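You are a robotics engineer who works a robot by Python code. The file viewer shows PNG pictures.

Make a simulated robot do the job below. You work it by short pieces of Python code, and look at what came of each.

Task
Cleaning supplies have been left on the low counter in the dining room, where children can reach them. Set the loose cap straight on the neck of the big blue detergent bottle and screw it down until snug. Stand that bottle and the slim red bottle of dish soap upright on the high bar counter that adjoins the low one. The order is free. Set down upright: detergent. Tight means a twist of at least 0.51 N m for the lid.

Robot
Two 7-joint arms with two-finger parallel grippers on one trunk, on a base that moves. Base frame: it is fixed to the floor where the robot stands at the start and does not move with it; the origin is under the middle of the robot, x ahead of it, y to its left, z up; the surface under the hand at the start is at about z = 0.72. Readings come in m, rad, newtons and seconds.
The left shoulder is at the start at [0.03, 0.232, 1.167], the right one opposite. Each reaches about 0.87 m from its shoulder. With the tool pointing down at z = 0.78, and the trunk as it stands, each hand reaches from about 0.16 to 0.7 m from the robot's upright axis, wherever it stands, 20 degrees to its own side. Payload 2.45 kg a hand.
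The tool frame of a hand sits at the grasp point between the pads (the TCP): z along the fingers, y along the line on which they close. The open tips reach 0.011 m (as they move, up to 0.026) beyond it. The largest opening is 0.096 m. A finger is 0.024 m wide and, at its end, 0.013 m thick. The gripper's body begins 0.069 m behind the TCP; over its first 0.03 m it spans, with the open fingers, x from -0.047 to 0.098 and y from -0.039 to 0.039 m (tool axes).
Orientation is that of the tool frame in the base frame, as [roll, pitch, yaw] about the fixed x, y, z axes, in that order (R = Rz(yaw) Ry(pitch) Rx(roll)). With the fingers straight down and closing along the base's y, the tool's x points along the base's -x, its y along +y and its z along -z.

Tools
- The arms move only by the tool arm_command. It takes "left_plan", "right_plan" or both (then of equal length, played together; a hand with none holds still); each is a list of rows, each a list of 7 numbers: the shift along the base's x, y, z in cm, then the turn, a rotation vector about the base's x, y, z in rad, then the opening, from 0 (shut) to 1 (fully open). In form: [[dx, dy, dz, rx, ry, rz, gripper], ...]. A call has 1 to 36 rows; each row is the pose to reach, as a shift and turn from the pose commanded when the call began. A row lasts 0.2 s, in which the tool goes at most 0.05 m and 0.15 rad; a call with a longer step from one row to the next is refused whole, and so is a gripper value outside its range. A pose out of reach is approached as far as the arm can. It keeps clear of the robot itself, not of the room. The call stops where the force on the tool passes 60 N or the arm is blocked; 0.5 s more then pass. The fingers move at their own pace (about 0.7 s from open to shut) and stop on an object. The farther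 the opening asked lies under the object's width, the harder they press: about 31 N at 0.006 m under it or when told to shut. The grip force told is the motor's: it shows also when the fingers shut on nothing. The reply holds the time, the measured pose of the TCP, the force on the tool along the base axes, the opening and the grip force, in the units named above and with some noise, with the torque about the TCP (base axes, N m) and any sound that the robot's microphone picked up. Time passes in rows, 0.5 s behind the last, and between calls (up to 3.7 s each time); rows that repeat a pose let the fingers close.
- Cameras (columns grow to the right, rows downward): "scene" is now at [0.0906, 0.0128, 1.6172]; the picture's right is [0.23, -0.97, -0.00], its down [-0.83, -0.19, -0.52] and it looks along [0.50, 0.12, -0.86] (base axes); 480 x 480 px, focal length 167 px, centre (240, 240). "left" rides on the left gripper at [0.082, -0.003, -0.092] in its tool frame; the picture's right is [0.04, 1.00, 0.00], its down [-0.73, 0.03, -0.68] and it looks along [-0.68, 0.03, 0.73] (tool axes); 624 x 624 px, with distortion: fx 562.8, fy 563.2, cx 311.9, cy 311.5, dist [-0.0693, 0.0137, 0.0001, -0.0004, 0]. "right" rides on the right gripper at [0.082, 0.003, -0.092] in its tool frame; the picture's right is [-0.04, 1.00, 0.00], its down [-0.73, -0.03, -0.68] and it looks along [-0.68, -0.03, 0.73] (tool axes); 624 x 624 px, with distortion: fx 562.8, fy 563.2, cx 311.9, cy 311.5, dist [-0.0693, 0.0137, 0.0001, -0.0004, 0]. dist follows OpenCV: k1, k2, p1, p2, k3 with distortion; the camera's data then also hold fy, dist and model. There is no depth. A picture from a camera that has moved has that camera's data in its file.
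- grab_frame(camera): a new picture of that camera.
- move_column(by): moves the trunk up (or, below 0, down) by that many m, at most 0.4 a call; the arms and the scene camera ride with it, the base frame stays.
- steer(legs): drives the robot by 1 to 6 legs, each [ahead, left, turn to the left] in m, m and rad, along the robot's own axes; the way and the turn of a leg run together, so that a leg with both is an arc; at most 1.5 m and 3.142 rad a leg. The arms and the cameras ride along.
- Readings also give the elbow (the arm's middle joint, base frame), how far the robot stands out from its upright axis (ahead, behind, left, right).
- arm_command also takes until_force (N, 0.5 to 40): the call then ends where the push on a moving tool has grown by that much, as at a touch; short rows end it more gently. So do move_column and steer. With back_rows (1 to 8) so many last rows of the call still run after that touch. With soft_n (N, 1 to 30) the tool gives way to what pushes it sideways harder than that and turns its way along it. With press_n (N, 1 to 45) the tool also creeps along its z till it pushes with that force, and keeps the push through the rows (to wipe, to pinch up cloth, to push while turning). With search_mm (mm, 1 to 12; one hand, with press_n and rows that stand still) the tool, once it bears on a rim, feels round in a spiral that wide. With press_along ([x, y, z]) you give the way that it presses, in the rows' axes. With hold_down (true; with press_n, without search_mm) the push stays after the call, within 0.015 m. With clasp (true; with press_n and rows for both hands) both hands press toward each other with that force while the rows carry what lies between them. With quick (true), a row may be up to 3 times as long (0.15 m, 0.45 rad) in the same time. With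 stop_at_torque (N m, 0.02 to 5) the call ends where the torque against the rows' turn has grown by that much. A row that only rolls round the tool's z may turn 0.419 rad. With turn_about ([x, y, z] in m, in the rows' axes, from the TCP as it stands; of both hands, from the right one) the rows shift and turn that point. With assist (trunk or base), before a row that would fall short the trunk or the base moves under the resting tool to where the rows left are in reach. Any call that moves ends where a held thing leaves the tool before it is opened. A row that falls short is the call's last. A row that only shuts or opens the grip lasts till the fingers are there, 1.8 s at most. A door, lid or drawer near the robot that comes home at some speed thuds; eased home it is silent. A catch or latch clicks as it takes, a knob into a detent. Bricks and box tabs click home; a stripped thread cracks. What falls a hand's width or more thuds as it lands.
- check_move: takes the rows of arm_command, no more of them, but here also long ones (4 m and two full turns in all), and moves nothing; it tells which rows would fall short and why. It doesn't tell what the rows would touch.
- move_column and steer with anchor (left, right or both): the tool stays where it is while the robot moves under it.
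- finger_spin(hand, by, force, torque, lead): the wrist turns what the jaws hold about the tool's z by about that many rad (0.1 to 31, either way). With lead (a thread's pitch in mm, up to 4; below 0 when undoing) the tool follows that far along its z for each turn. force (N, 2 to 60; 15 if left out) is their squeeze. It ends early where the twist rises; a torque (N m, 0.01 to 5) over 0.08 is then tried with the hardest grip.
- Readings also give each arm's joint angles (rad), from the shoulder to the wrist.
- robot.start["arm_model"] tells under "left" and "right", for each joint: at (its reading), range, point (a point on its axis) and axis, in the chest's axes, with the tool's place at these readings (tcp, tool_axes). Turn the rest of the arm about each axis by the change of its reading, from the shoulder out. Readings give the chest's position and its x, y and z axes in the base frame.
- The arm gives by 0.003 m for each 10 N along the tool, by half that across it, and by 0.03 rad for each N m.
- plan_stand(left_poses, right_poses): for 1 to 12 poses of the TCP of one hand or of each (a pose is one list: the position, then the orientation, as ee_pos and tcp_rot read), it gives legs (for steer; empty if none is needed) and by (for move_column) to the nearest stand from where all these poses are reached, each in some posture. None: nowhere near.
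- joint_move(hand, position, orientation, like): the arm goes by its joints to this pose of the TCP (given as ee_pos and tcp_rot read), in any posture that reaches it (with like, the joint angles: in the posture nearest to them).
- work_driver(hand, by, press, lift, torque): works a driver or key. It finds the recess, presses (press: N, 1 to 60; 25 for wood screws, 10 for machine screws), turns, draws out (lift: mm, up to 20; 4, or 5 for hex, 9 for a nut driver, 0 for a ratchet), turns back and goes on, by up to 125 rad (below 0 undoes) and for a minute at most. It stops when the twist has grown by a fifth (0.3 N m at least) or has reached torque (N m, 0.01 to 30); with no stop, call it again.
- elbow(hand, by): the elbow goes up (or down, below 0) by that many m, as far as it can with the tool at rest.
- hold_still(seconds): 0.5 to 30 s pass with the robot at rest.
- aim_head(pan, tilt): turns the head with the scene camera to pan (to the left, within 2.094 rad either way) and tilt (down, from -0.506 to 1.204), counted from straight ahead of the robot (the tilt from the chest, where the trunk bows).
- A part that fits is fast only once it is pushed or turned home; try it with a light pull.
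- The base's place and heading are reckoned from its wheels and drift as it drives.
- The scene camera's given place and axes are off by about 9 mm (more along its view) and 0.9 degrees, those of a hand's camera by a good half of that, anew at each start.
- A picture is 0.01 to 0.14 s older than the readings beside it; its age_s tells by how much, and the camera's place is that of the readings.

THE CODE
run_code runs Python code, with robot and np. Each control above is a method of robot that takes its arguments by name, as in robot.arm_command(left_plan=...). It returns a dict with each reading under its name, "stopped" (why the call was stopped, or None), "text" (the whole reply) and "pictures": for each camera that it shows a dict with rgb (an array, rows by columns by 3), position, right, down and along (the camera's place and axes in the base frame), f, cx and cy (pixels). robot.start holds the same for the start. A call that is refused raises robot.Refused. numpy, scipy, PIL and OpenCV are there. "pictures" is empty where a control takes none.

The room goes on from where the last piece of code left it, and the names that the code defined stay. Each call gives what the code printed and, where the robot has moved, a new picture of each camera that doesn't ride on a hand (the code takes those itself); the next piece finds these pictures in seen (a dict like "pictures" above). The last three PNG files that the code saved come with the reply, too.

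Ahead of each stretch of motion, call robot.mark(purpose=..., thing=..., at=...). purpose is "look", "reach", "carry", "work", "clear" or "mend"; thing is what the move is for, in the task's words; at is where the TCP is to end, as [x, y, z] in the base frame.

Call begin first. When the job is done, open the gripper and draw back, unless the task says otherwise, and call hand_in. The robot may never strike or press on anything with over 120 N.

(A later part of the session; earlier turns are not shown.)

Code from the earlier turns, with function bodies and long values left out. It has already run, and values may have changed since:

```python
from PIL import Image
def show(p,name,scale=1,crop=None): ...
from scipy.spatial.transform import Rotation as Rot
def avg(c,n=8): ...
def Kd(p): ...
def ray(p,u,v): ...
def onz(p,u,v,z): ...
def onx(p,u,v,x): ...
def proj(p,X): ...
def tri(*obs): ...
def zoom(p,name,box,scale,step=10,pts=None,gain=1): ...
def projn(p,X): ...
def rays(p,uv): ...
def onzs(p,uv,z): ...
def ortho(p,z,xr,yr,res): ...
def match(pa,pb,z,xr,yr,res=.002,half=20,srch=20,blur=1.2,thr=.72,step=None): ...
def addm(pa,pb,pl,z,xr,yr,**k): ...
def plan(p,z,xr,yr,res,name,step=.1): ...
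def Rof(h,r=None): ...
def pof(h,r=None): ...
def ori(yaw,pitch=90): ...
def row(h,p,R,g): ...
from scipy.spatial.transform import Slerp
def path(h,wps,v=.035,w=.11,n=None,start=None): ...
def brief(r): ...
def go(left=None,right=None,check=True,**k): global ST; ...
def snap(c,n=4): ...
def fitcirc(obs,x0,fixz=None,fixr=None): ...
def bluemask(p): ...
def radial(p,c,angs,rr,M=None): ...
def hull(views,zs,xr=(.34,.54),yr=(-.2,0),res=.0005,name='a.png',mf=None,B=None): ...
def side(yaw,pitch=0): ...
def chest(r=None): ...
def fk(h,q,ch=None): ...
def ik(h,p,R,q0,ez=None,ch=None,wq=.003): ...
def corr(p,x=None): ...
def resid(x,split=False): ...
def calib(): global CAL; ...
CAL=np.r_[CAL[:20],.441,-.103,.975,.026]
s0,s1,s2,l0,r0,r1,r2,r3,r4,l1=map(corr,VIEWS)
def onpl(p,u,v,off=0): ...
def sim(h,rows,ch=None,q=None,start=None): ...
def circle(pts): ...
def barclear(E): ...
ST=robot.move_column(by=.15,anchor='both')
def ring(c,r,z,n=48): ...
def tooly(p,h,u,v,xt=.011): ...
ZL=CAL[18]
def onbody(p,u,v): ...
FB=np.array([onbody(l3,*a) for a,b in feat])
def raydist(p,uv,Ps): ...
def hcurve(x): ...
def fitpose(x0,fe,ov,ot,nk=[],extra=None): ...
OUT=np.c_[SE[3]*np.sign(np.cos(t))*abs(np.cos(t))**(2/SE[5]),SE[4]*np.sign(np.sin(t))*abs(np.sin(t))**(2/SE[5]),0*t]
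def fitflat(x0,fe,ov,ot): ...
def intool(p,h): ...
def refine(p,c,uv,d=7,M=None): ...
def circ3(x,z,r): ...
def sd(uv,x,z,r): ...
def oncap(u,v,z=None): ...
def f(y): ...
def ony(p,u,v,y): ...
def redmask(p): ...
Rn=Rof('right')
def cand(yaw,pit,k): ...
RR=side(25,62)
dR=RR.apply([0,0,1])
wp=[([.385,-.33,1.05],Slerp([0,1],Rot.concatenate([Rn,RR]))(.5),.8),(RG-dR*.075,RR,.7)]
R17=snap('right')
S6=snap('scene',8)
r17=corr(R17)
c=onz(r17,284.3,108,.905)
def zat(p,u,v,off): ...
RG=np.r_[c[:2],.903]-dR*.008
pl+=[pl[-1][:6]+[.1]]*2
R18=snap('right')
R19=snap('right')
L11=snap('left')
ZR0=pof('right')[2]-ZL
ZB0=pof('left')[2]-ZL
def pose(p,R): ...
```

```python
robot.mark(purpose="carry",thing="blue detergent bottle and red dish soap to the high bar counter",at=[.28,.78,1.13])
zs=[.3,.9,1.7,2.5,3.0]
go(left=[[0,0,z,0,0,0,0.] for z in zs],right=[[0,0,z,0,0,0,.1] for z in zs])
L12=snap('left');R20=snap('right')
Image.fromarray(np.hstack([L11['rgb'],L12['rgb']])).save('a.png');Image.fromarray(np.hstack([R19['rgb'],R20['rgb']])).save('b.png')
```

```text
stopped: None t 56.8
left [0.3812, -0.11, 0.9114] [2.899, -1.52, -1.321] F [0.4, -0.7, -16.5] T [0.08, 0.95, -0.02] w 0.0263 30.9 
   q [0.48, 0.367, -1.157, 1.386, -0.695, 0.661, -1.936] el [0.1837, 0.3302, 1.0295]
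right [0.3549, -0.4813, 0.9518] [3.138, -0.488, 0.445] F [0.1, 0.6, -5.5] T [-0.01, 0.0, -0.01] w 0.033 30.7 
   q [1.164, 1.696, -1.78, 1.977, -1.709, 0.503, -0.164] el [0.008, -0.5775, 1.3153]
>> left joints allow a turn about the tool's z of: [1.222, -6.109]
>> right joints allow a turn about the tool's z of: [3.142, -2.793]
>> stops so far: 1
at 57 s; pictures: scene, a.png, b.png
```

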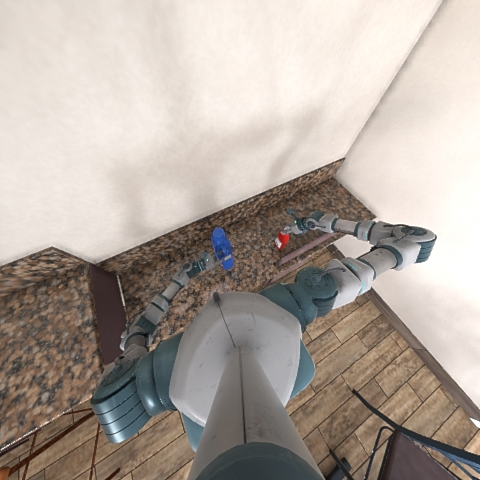

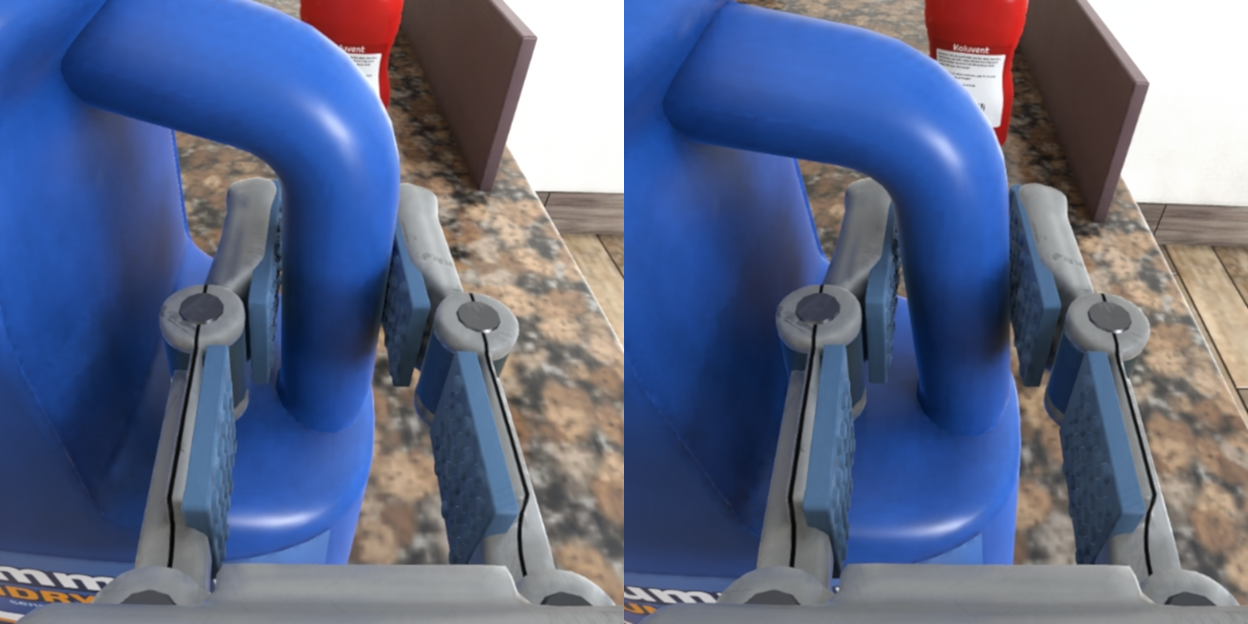

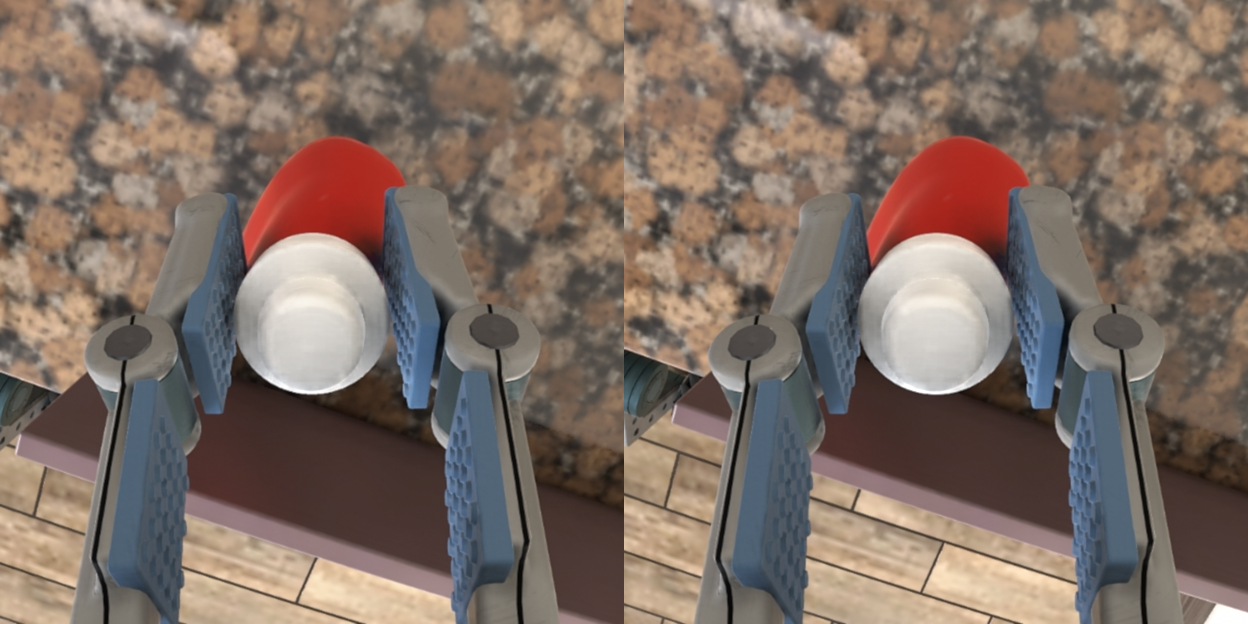

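```python
Rl=Rot.from_euler('z',20,degrees=True)*Rof('left');Rr=Rot.from_euler('z',10,degrees=True)*Rof('right')
pl=path('left',[([.395,-.07,1.07],Rot.from_euler('z',8,degrees=True)*Rof('left'),0.),([.415,.04,1.205],Rl,0.)],v=.027)
pr=path('right',[([.385,-.43,1.09],Rot.from_euler('z',4,degrees=True)*Rof('right'),.1),([.44,-.30,1.215],Rr,.1)],n=len(pl))
cl=[]
for q,pts,e in sim('left',pl):cl.append(barclear(circle(pts)).min());print(q.round(2),pts[3].round(3),round(float(barclear(pts[3])),3),round(float(cl[-1]),3),round(e,4))
for q,pts,e in sim('right',pr)[::4]:print(q.round(2),pts[3].round(3),round(e,4))
assert min(cl)>.1
go(left=pl,right=pr);print(ST['stands out'])
L13=snap('left');R21=snap('right')
Image.fromarray(np.hstack([L12['rgb'],L13['rgb']])).save('a.png');Image.fromarray(np.hstack([R20['rgb'],R21['rgb']])).save('b.png')
```

```text
[ 0.5   0.38 -1.17  1.42 -0.7   0.63 -1.9 ] [0.188 0.332 1.033] 0.194 0.193 0.0
[ 0.52  0.42 -1.18  1.52 -0.71  0.56 -1.84] [0.192 0.346 1.041] 0.184 0.184 0.0
[ 0.56  0.47 -1.21  1.62 -0.72  0.48 -1.77] [0.199 0.362 1.053] 0.175 0.175 0.0
[ 0.6   0.52 -1.23  1.71 -0.72  0.41 -1.7 ] [0.206 0.378 1.066] 0.169 0.167 0.0
[ 0.65  0.57 -1.26  1.79 -0.72  0.34 -1.64] [0.213 0.393 1.081] 0.167 0.161 0.0
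[ 0.71  0.62 -1.28  1.87 -0.72  0.28 -1.58] [0.22  0.407 1.098] 0.17 0.156 0.0
[ 0.77  0.67 -1.31  1.94 -0.72  0.22 -1.52] [0.227 0.421 1.116] 0.176 0.152 0.0
[ 0.83  0.72 -1.35  2.01 -0.7   0.16 -1.47] [0.231 0.436 1.136] 0.187 0.148 0.0
[ 0.9   0.78 -1.38  2.07 -0.69  0.1  -1.43] [0.233 0.451 1.157] 0.2 0.144 0.0
[ 0.96  0.84 -1.4   2.13 -0.66  0.06 -1.39] [0.231 0.466 1.178] 0.216 0.139 0.0
[ 1.02  0.9  -1.41  2.18 -0.64  0.04 -1.36] [0.225 0.482 1.198] 0.233 0.136 0.0
[ 1.07  0.97 -1.41  2.22 -0.61  0.03 -1.33] [0.215 0.497 1.216] 0.25 0.133 0.0
[ 1.1   1.03 -1.41  2.25 -0.59  0.03 -1.31] [0.205 0.509 1.231] 0.264 0.13 0.0
[ 1.12  1.06 -1.4   2.26 -0.58  0.03 -1.3 ] [0.198 0.516 1.238] 0.271 0.13 0.0
[ 1.18  1.7  -1.76  1.98 -1.67  0.54 -0.2 ] [ 0.007 -0.579  1.317] 0.0
[ 1.3   1.74 -1.56  2.11 -1.6   0.84 -0.15] [-0.004 -0.578  1.324] 0.0
[ 1.43  1.62 -1.4   2.17 -1.55  1.1  -0.01] [ 0.035 -0.579  1.32 ] 0.0
[ 1.55  1.37 -1.3   2.16 -1.53  1.3   0.19] [ 0.118 -0.565  1.322] 0.0
stopped: None t 60.1
left [0.415, 0.0419, 1.2057] [3.116, -1.532, -1.193] F [0.0, 0.0, -17.0] T [-0.3, 0.95, 0.0] w 0.0269 31.1 
   q [1.075, 1.065, -1.365, 2.272, -0.677, 0.033, -1.229] el [0.1939, 0.5172, 1.2371]
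right [0.4401, -0.2976, 1.2133] [3.138, -0.48, 0.609] F [0.6, -0.4, -6.0] T [-0.01, 0.01, 0.0] w 0.033 30.7 
   q [1.576, 1.349, -1.314, 2.169, -1.538, 1.311, 0.229] el [0.1235, -0.5615, 1.3292]
>> left joints allow a turn about the tool's z of: [2.443, -6.283]
>> right joints allow a turn about the tool's z of: [2.793, -3.142]
>> stops so far: 1
[0.485, 0.276, 0.586, 0.633]
at 60 s; pictures: scene, a.png, b.png
```

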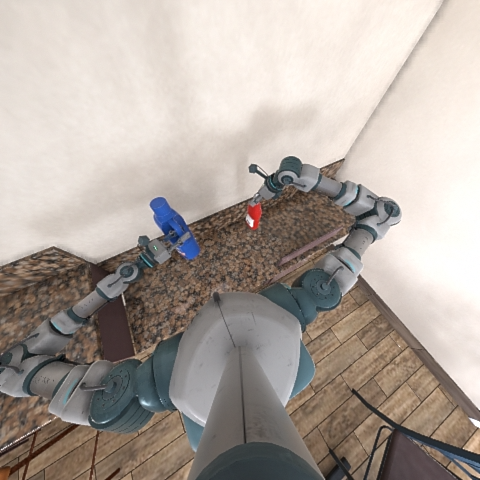

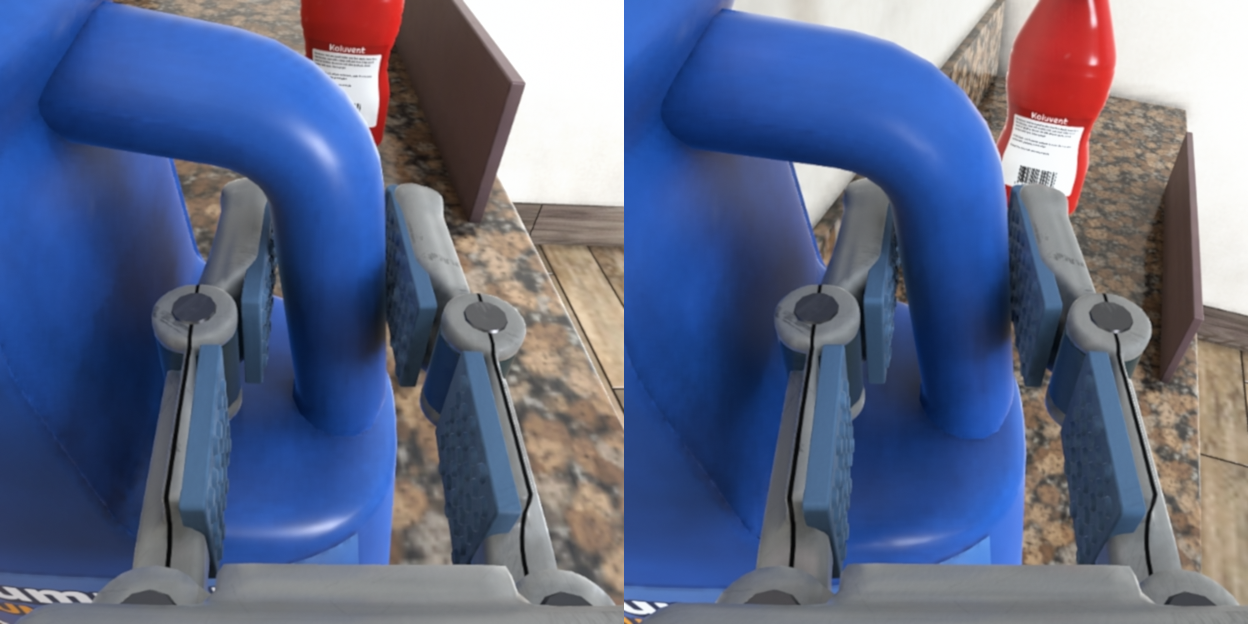

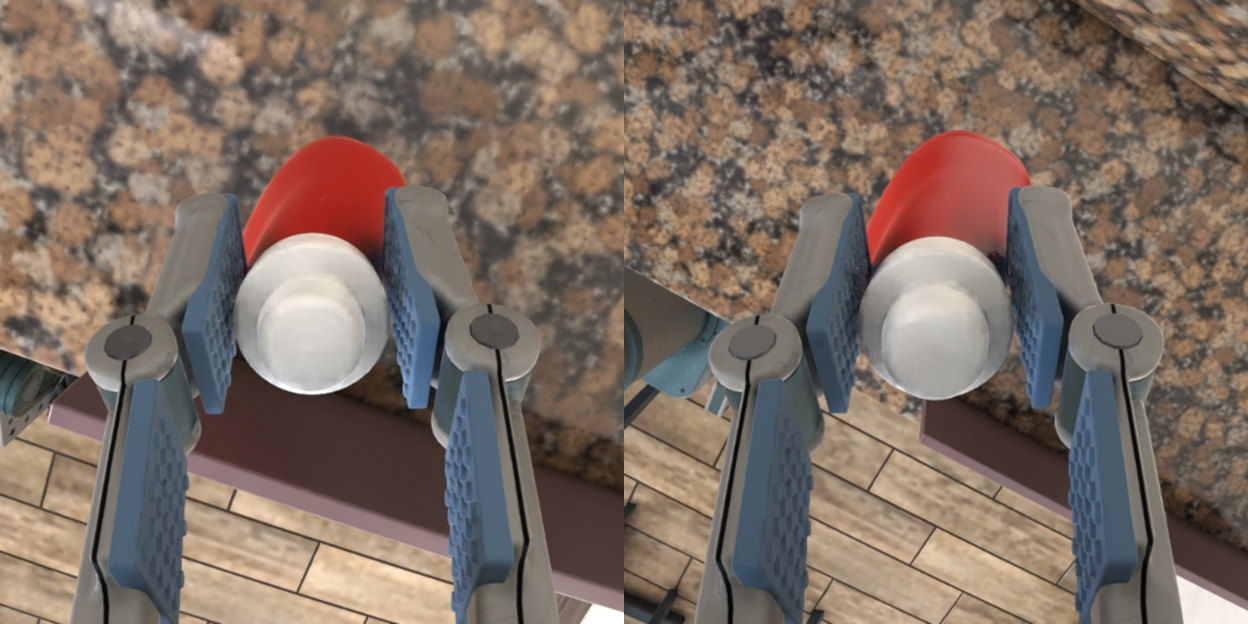

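```python
th=np.radians(50);v=Rot.from_euler('z',-th/2).apply([-.015,.15,0])/(np.sin(th/2)/(th/2))
ST=robot.steer(legs=[[float(v[0]),float(v[1]),float(th)]]);brief(ST);print(ST['robot x, y, heading'],chest())
S7=snap('scene',8);L14=snap('left');R22=snap('right')
plan(corr(S7),CAL[19],(-.3,.8),(-.1,1.3),.0013,'a.png')
Image.fromarray(np.hstack([L14['rgb'],R22['rgb']])).save('b.png')
```

```text
stopped: None t 63.4
left [0.2205, 0.4945, 1.2045] [3.111, -1.524, -0.319] F [-0.2, -0.8, -16.9] T [-0.8, 0.39, 0.0] w 0.0274 31.1 
   q [1.094, 1.068, -1.382, 2.272, -0.677, 0.031, -1.222] el [-0.2857, 0.6348, 1.2367]
right [0.4959, 0.2923, 1.2143] [3.138, -0.484, 1.477] F [0.3, 0.4, -4.8] T [0.0, 0.02, -0.01] w 0.033 30.8 
   q [1.576, 1.349, -1.312, 2.169, -1.538, 1.312, 0.23] el [0.4902, -0.1156, 1.3282]
>> stops so far: 1
[-0.0174, 0.1494, 0.863] (array([-0.0105,  0.1557,  1.3193]), array([[ 0.6476, -0.7619,  0.0059],
       [ 0.7619,  0.6477,  0.0056],
       [-0.0081,  0.0009,  1.    ]]))
at 63 s; pictures: scene, a.png, b.png
```

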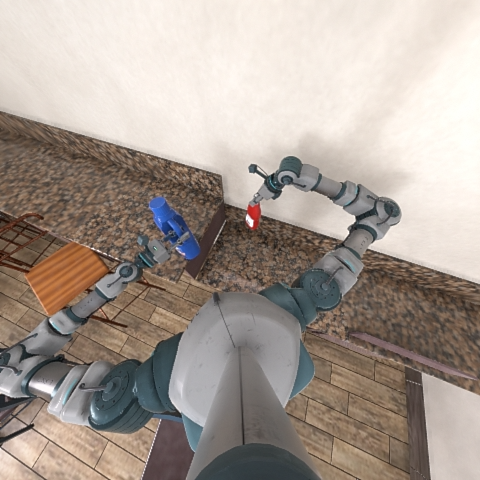

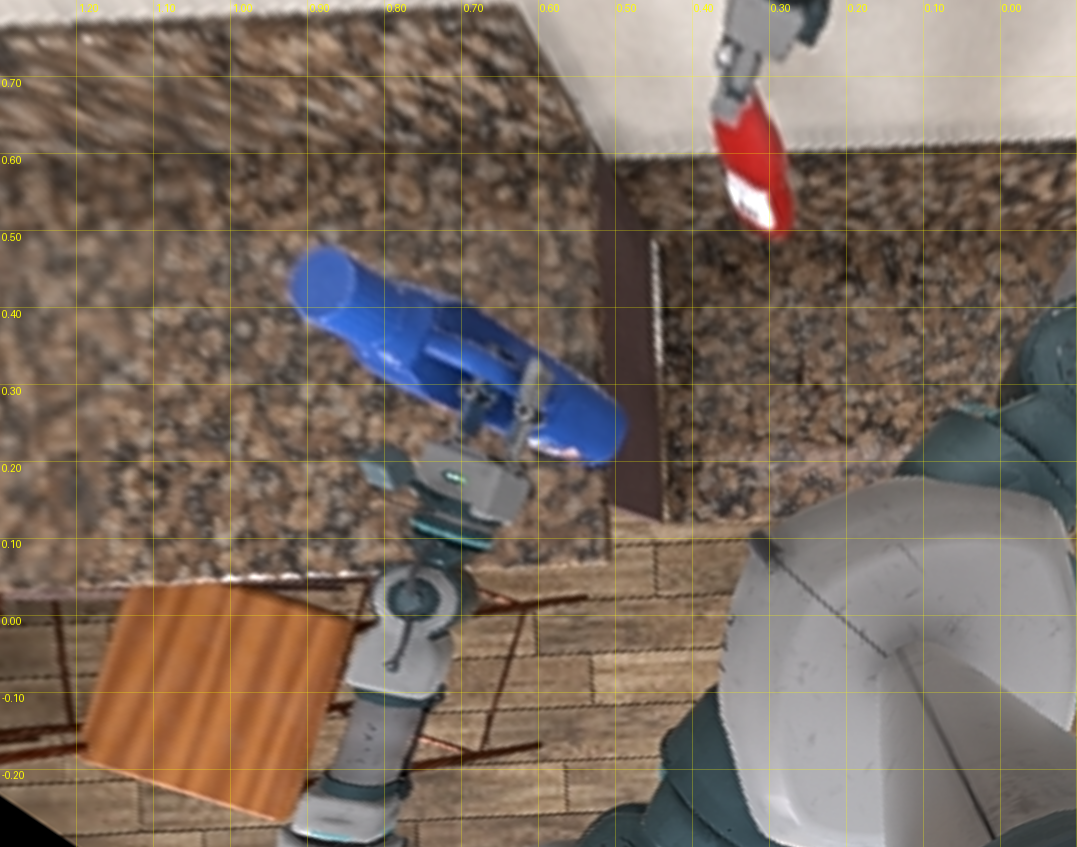

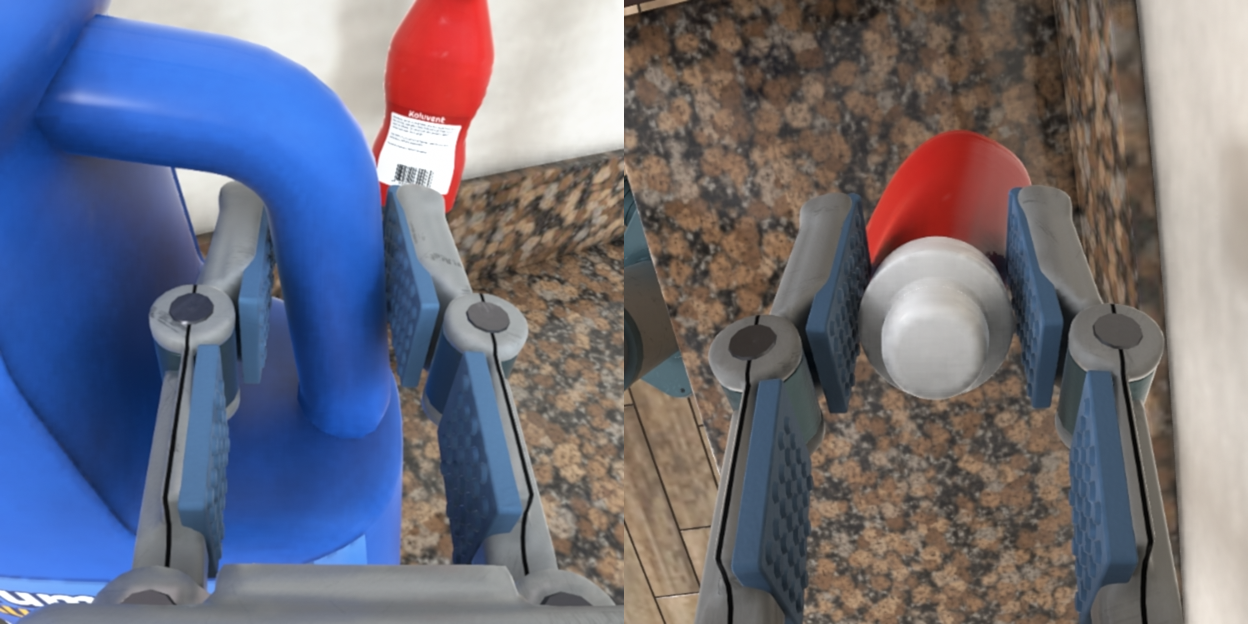

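```python
Rl=Rot.from_euler('z',22,degrees=True)*Rof('left');Rr=Rof('right')
pl=path('left',[([.29,.81,1.18],Rl,0.)],v=.028)
pr=path('right',[([.46,.48,1.212],Rr,.1),([.42,.665,1.195],Rr,.1)],n=len(pl))
for q,pts,e in sim('left',pl)[::3]:print(q.round(2),pts[3].round(3),round(e,4))
for q,pts,e in sim('right',pr)[::3]:print(q.round(2),pts[3].round(3),round(e,4))
ext=lambda p:p+[[p[-1][0],p[-1][1],p[-1][2]-6]+p[-1][3:]]
t=robot.check_move(left_plan=ext(pl),right_plan=ext(pr))['text'];print(t);assert 'every row' in t
assert max(pts[3][0] for q,pts,e in sim('right',pr))<.55
robot.mark(purpose="carry",thing="blue detergent bottle and red dish soap to the high bar counter",at=[.29,.79,1.128])
go(left=pl,right=pr)
S8=snap('scene',8);L15=snap('left');R23=snap('right')
zoom(L15,'a.png',(0,0,624,624),2,20,gain=1.1);zoom(S8,'b.png',(70,120,260,270),6,10,gain=1.2);zoom(R23,'c.png',(0,0,624,624),1.2,40)
```

```text
[ 1.08  1.06 -1.36  2.23 -0.67  0.05 -1.22] [-0.283  0.637  1.232] 0.0
[ 0.99  1.02 -1.21  2.04 -0.64  0.16 -1.26] [-0.278  0.634  1.217] 0.0
[ 0.97  0.96 -1.12  1.8  -0.61  0.25 -1.31] [-0.259  0.635  1.205] 0.0
[ 0.99  0.86 -1.07  1.53 -0.59  0.34 -1.35] [-0.226  0.639  1.197] 0.0
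[ 1.03  0.75 -1.03  1.28 -0.59  0.42 -1.4 ] [-0.19   0.641  1.194] 0.0
[ 1.57  1.3  -1.32  2.14 -1.55  1.31  0.24] [ 0.498 -0.099  1.328] 0.0
[ 1.59  1.02 -1.35  1.98 -1.65  1.32  0.36] [ 0.518 -0.003  1.33 ] 0.0
[ 1.6   0.73 -1.39  1.73 -1.71  1.32  0.4 ] [0.51  0.094 1.333] 0.0
[ 1.6   0.45 -1.42  1.4  -1.74  1.28  0.36] [0.475 0.186 1.335] 0.0
[ 1.6   0.2  -1.43  1.05 -1.74  1.24  0.25] [0.425 0.255 1.334] 0.0
every row is in reach
stopped: None t 67.7
left [0.2899, 0.8086, 1.1818] [3.108, -1.526, 0.072] F [0.0, -1.3, -16.6] T [-0.94, 0.05, -0.01] w 0.0274 31.3 
   q [1.031, 0.784, -1.044, 1.34, -0.571, 0.386, -1.401] el [-0.2014, 0.6353, 1.1956]
right [0.4192, 0.6636, 1.1954] [3.136, -0.482, 1.477] F [0.7, -0.5, -5.7] T [-0.01, -0.02, 0.01] w 0.033 31.6 
   q [1.613, 0.23, -1.435, 1.115, -1.744, 1.248, 0.29] el [0.4339, 0.2419, 1.3372]
>> left joints allow a turn about the tool's z of: [1.92, -5.585]
>> right joints allow a turn about the tool's z of: [2.793, -3.142]
>> stops so far: 1
at 68 s; pictures: scene, a.png, b.png, c.png
```

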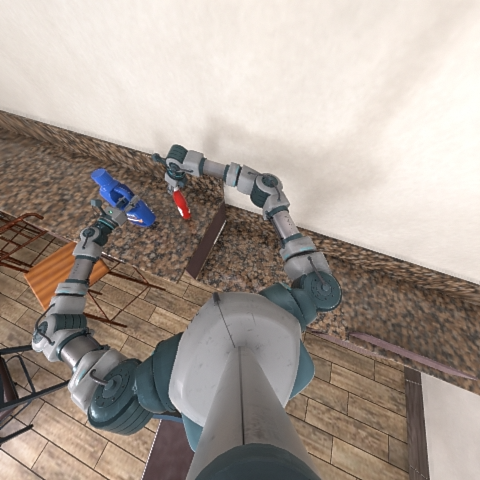

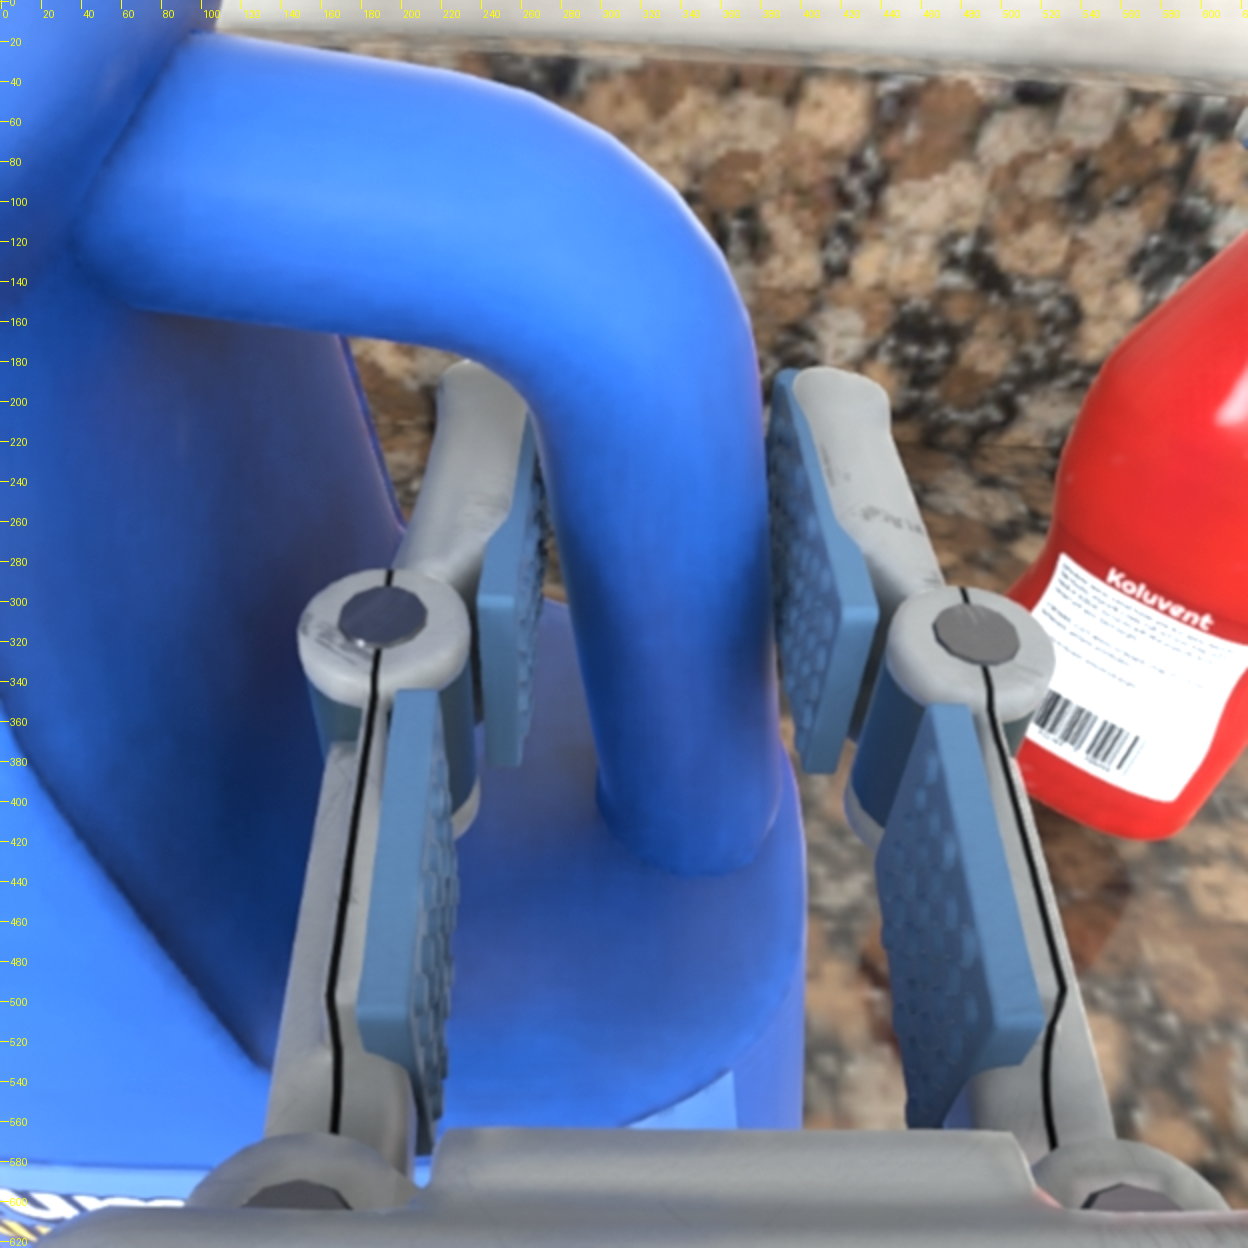

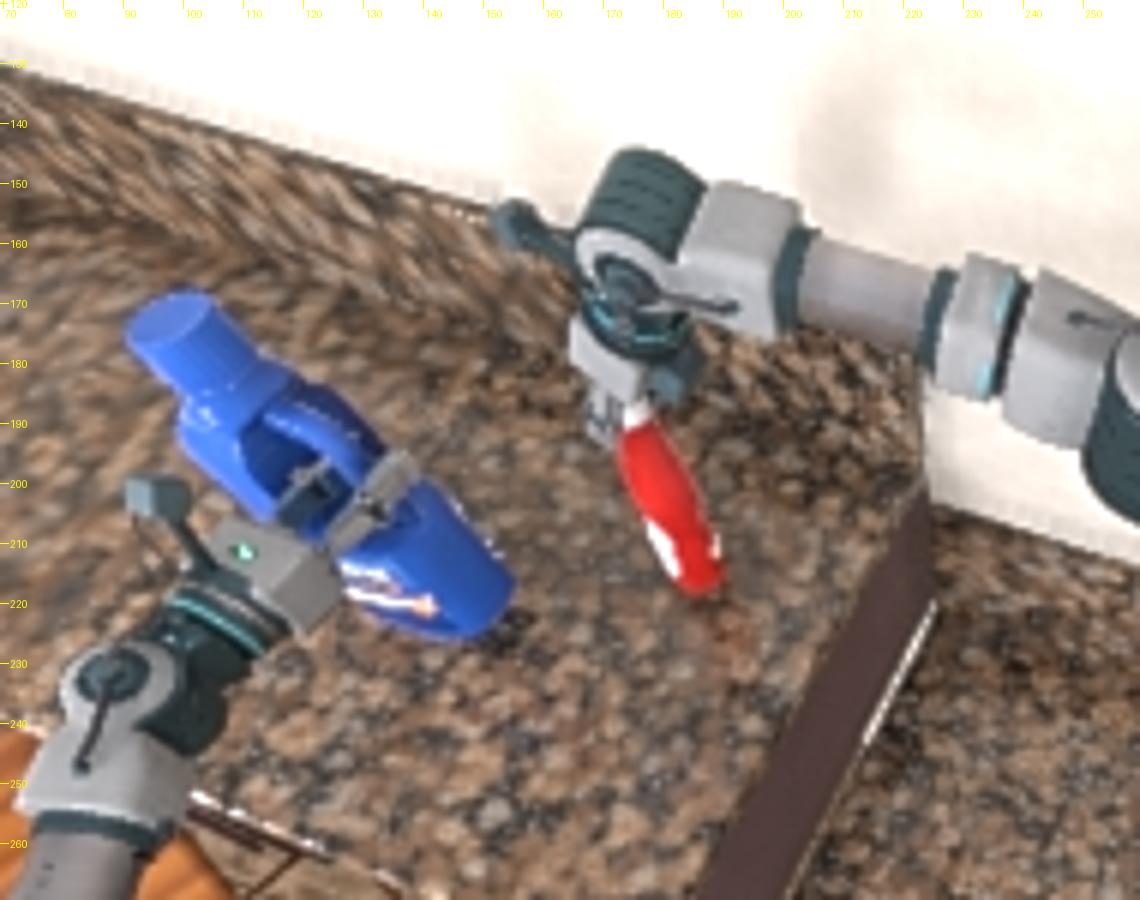

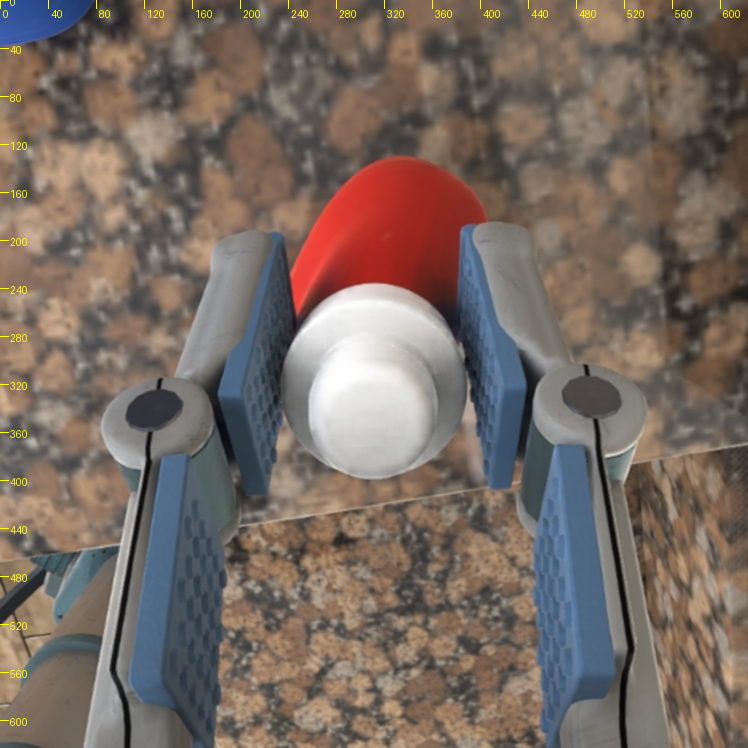

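```python
l15,s8=corr(L15),corr(S8)
BP=fitpose([.285,.86,1.01,-.14,0,1.55],[(l15,FB[[0]],np.array([(366,535)]))]+[(s8,np.array([FB[2],[0,0,.284]]),np.array([(139.5,220),(98,174.8)]))]*6,[(l15,[(275,240),(285,290),(296,345),(382,220),(384,260),(387,340)])],[(l15,[(80,155),(130,161),(200,170),(120,18),(160,24),(200,30.5)])])
RBn=Rot.from_rotvec([BP[3],BP[4],0])*Rot.from_euler('z',BP[5]);W=RBn.apply(OUT)+BP[:3];low=W[W[:,2].argmin()];print('lowest',low,W[:,2].max())
print('TCP in bottle frame',RBn.inv().apply(pof('left')-BP[:3]))
zoom(S8,'a.png',(80,155,170,240),10,10,gain=1.2,pts=projn(s8,np.r_[W[::3],RBn.apply(ring([0,0],.029,.284,20))+BP[:3],RBn.apply(ring([0,0],.029,.246,20))+BP[:3]]))
```

```text
[0.2856 0.8484 1.009 ] [-8.5403  1.0393 90.2366] [ 0.1 -0.2  0.5  0.5  0.  -0.3  0.5  0.5  0.  -0.3  0.5  0.5  0.  -0.3
  0.5  0.5  0.  -0.3  0.5  0.5  0.  -0.3  0.5  0.5  0.  -0.3 -0.3 -0.5
 -0.8 -0.7 -0.5 -0.   0.4  0.1 -0.4 -0.1  0.   0.2]
lowest [0.2966 0.9281 0.9968] 1.021140238636237
TCP in bottle frame [-0.065  -0.001   0.1651]
at 68 s; pictures: a.png
```

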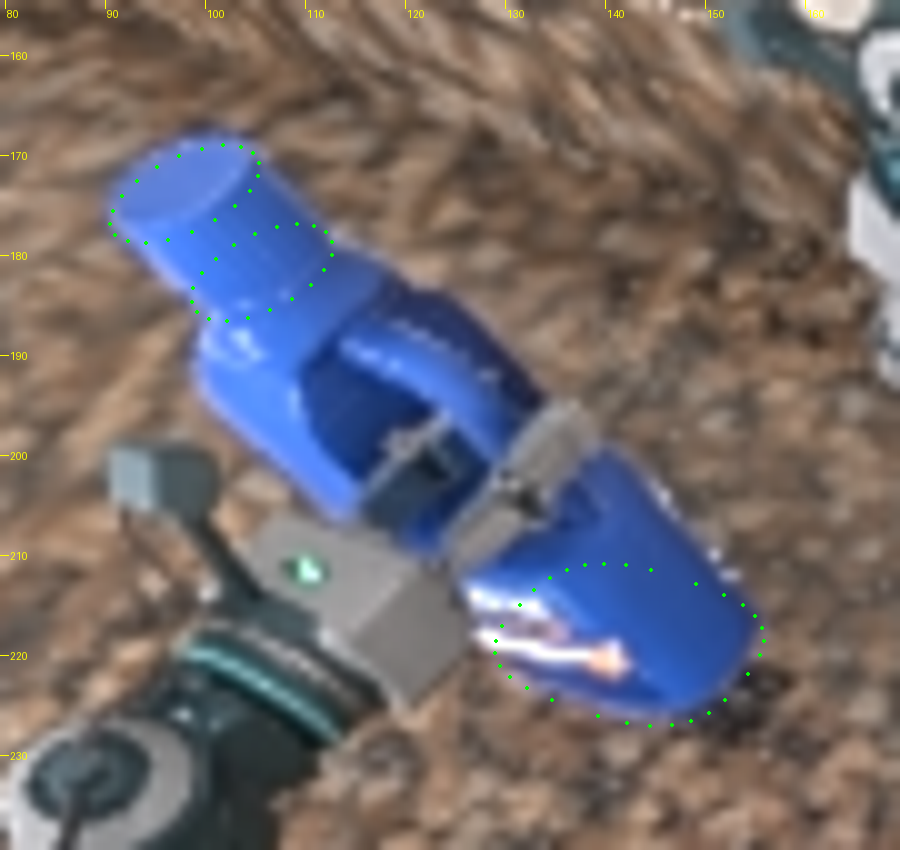

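```python
robot.mark(purpose="carry",thing="blue detergent bottle onto the high bar counter",at=[.29,.786,1.129])
go(left=[[0,0,-.5*i,0,-.017*min(1,i/4),0,0.] for i in range(1,11)],until_force=3)
L16=snap('left');Image.fromarray(np.hstack([L15['rgb'],L16['rgb']])).save('a.png')
```

```text
stopped: stopped in row 8 (left hand): the force on the tool changed by as much as was asked; the commanded pose now lies on the row's line, as far along as the tool got t 69.7
left [0.2889, 0.8099, 1.1517] [2.879, -1.539, 0.3] F [0.8, -0.5, -17.7] T [-0.92, 0.02, 0.0] w 0.0265 30.6 
   q [0.946, 0.744, -0.969, 1.295, -0.555, 0.422, -1.489] el [-0.1935, 0.6287, 1.177]
right [0.4195, 0.6641, 1.194] [3.137, -0.48, 1.475] F [1.0, 0.6, -5.3] T [-0.03, -0.01, -0.02] w 0.033 31.0 
   q [1.613, 0.23, -1.435, 1.119, -1.744, 1.248, 0.291] el [0.4339, 0.2419, 1.3372]
>> left joints allow a turn about the tool's z of: [1.745, -5.585]
>> stops so far: 1
>> stopped in row 8 (left hand): the force on the tool changed by as much as was asked; the commanded pose now lies on the row's line, as far along as the tool got
at 70 s; pictures: scene, a.png
```

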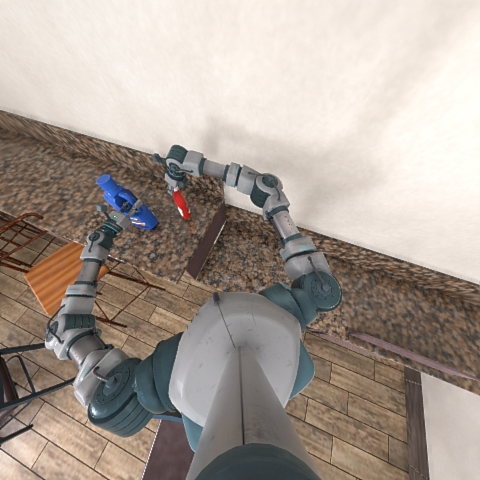

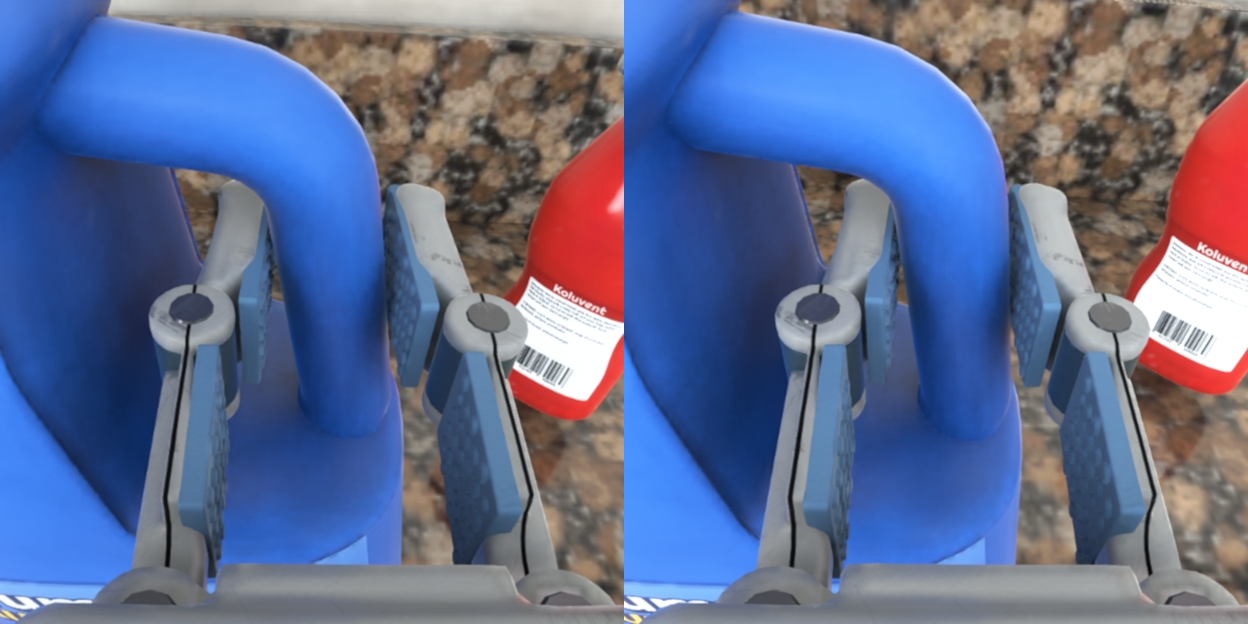

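```python
rows=[[0,0,-.35,0,0,0,0.]]+[[0,-1.9*s,-.35-2.05*s,0,0,0,0.] for s in(.15,.35,.55,.73,.88,1)]
go(left=rows)
L17=snap('left');Image.fromarray(np.hstack([L11['rgb'],L17['rgb']])).save('a.png')
```

```text
stopped: None t 71.4
left [0.2873, 0.7901, 1.1368] [-2.427, -1.545, -0.678] F [-0.7, 3.3, 3.5] T [-0.31, -0.04, 0.02] w 0.0236 30.9 
   q [0.874, 0.733, -0.93, 1.34, -0.56, 0.387, -1.552] el [-0.1971, 0.6224, 1.1601]
right [0.4188, 0.6614, 1.1954] [3.138, -0.481, 1.478] F [0.1, -0.4, -5.2] T [-0.04, -0.02, -0.02] w 0.033 30.8 
   q [1.611, 0.227, -1.435, 1.112, -1.744, 1.248, 0.288] el [0.4348, 0.2476, 1.3397]
>> left joints allow a turn about the tool's z of: [1.745, -5.585]
>> stops so far: 1
at 71 s; pictures: scene, a.png
```

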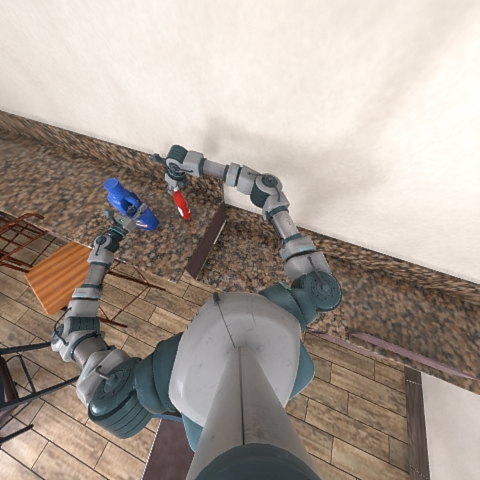

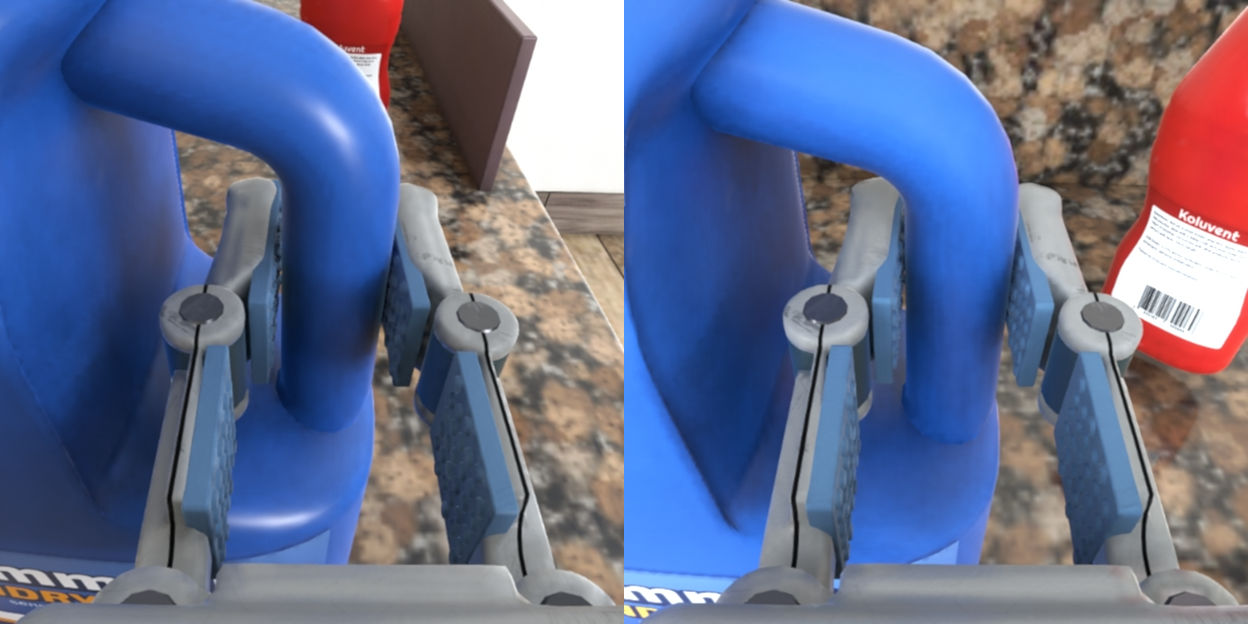

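```python
dl=Rof('left').apply([0,0,1]);dl[2]=0
robot.mark(purpose="clear",thing="blue detergent bottle",at=list(pof('left')-dl*.14))
rows=[[0,.1,.2,0,0,0,.36]]*2+[list(-dl*s+[0,.1-max(0,s-4)*.15,.2+max(0,s-4)*.2])+[0,0,0,.36 if s<8 else .7] for s in(.8,2.2,4,6.5,9.5,12.3,14)]
go(left=rows)
robot.mark(purpose="carry",thing="red bottle of dish soap onto the high bar counter",at=[.419,.662,1.171])
ay=Rot.from_euler('z',1.478).apply([0,1,0])*np.radians(1.6)
go(right=[[0,0,-.45*i]+list(ay*min(1,i/3))+[.1] for i in range(1,10)],until_force=4)
L18=snap('left');R24=snap('right');S9=snap('scene',8)
zoom(L18,'a.png',(0,0,624,624),1.7,20);zoom(S9,'b.png',(70,120,260,270),6,10,gain=1.2);Image.fromarray(np.hstack([R19['rgb'],R24['rgb']])).save('c.png')
```

```text
stopped: None t 74.3
left [0.1498, 0.7716, 1.1518] [-3.055, -1.541, -0.055] F [-0.4, -0.1, -0.6] T [0.0, 0.02, 0.02] w 0.0668 0.1 
   q [0.557, 1.08, -0.689, 1.681, -0.421, 0.429, -1.588] el [-0.3292, 0.592, 1.1826]
right [0.419, 0.6611, 1.1954] [3.138, -0.481, 1.478] F [-0.1, 0.6, -4.9] T [-0.05, -0.01, 0.01] w 0.033 30.5 
   q [1.609, 0.225, -1.435, 1.105, -1.742, 1.248, 0.283] el [0.4332, 0.2452, 1.3394]
>> left joints allow a turn about the tool's z of: [1.92, -5.585]
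>> stops so far: 1
stopped: stopped in row 7 (right hand): the force on the tool changed by as much as was asked; the commanded pose now lies on the row's line, as far along as the tool got t 76.3
left [0.1503, 0.7716, 1.1516] [-3.054, -1.542, -0.059] F [-0.4, 0.4, -0.9] T [-0.01, -0.01, 0.0] w 0.0668 0.1 
   q [0.559, 1.079, -0.691, 1.679, -0.421, 0.429, -1.588] el [-0.3282, 0.5921, 1.1772]
right [0.4182, 0.6608, 1.1716] [3.135, -0.457, 1.479] F [0.0, -0.2, -3.9] T [-0.03, 0.06, -0.02] w 0.033 30.9 
   q [1.581, 0.215, -1.45, 1.087, -1.749, 1.237, 0.272] el [0.4295, 0.2451, 1.3263]
>> right joints allow a turn about the tool's z of: [2.793, -3.142]
>> stops so far: 1
>> stopped in row 7 (right hand): the force on the tool changed by as much as was asked; the commanded pose now lies on the row's line, as far along as the tool got
at 76 s; pictures: scene, a.png, b.png, c.png
```

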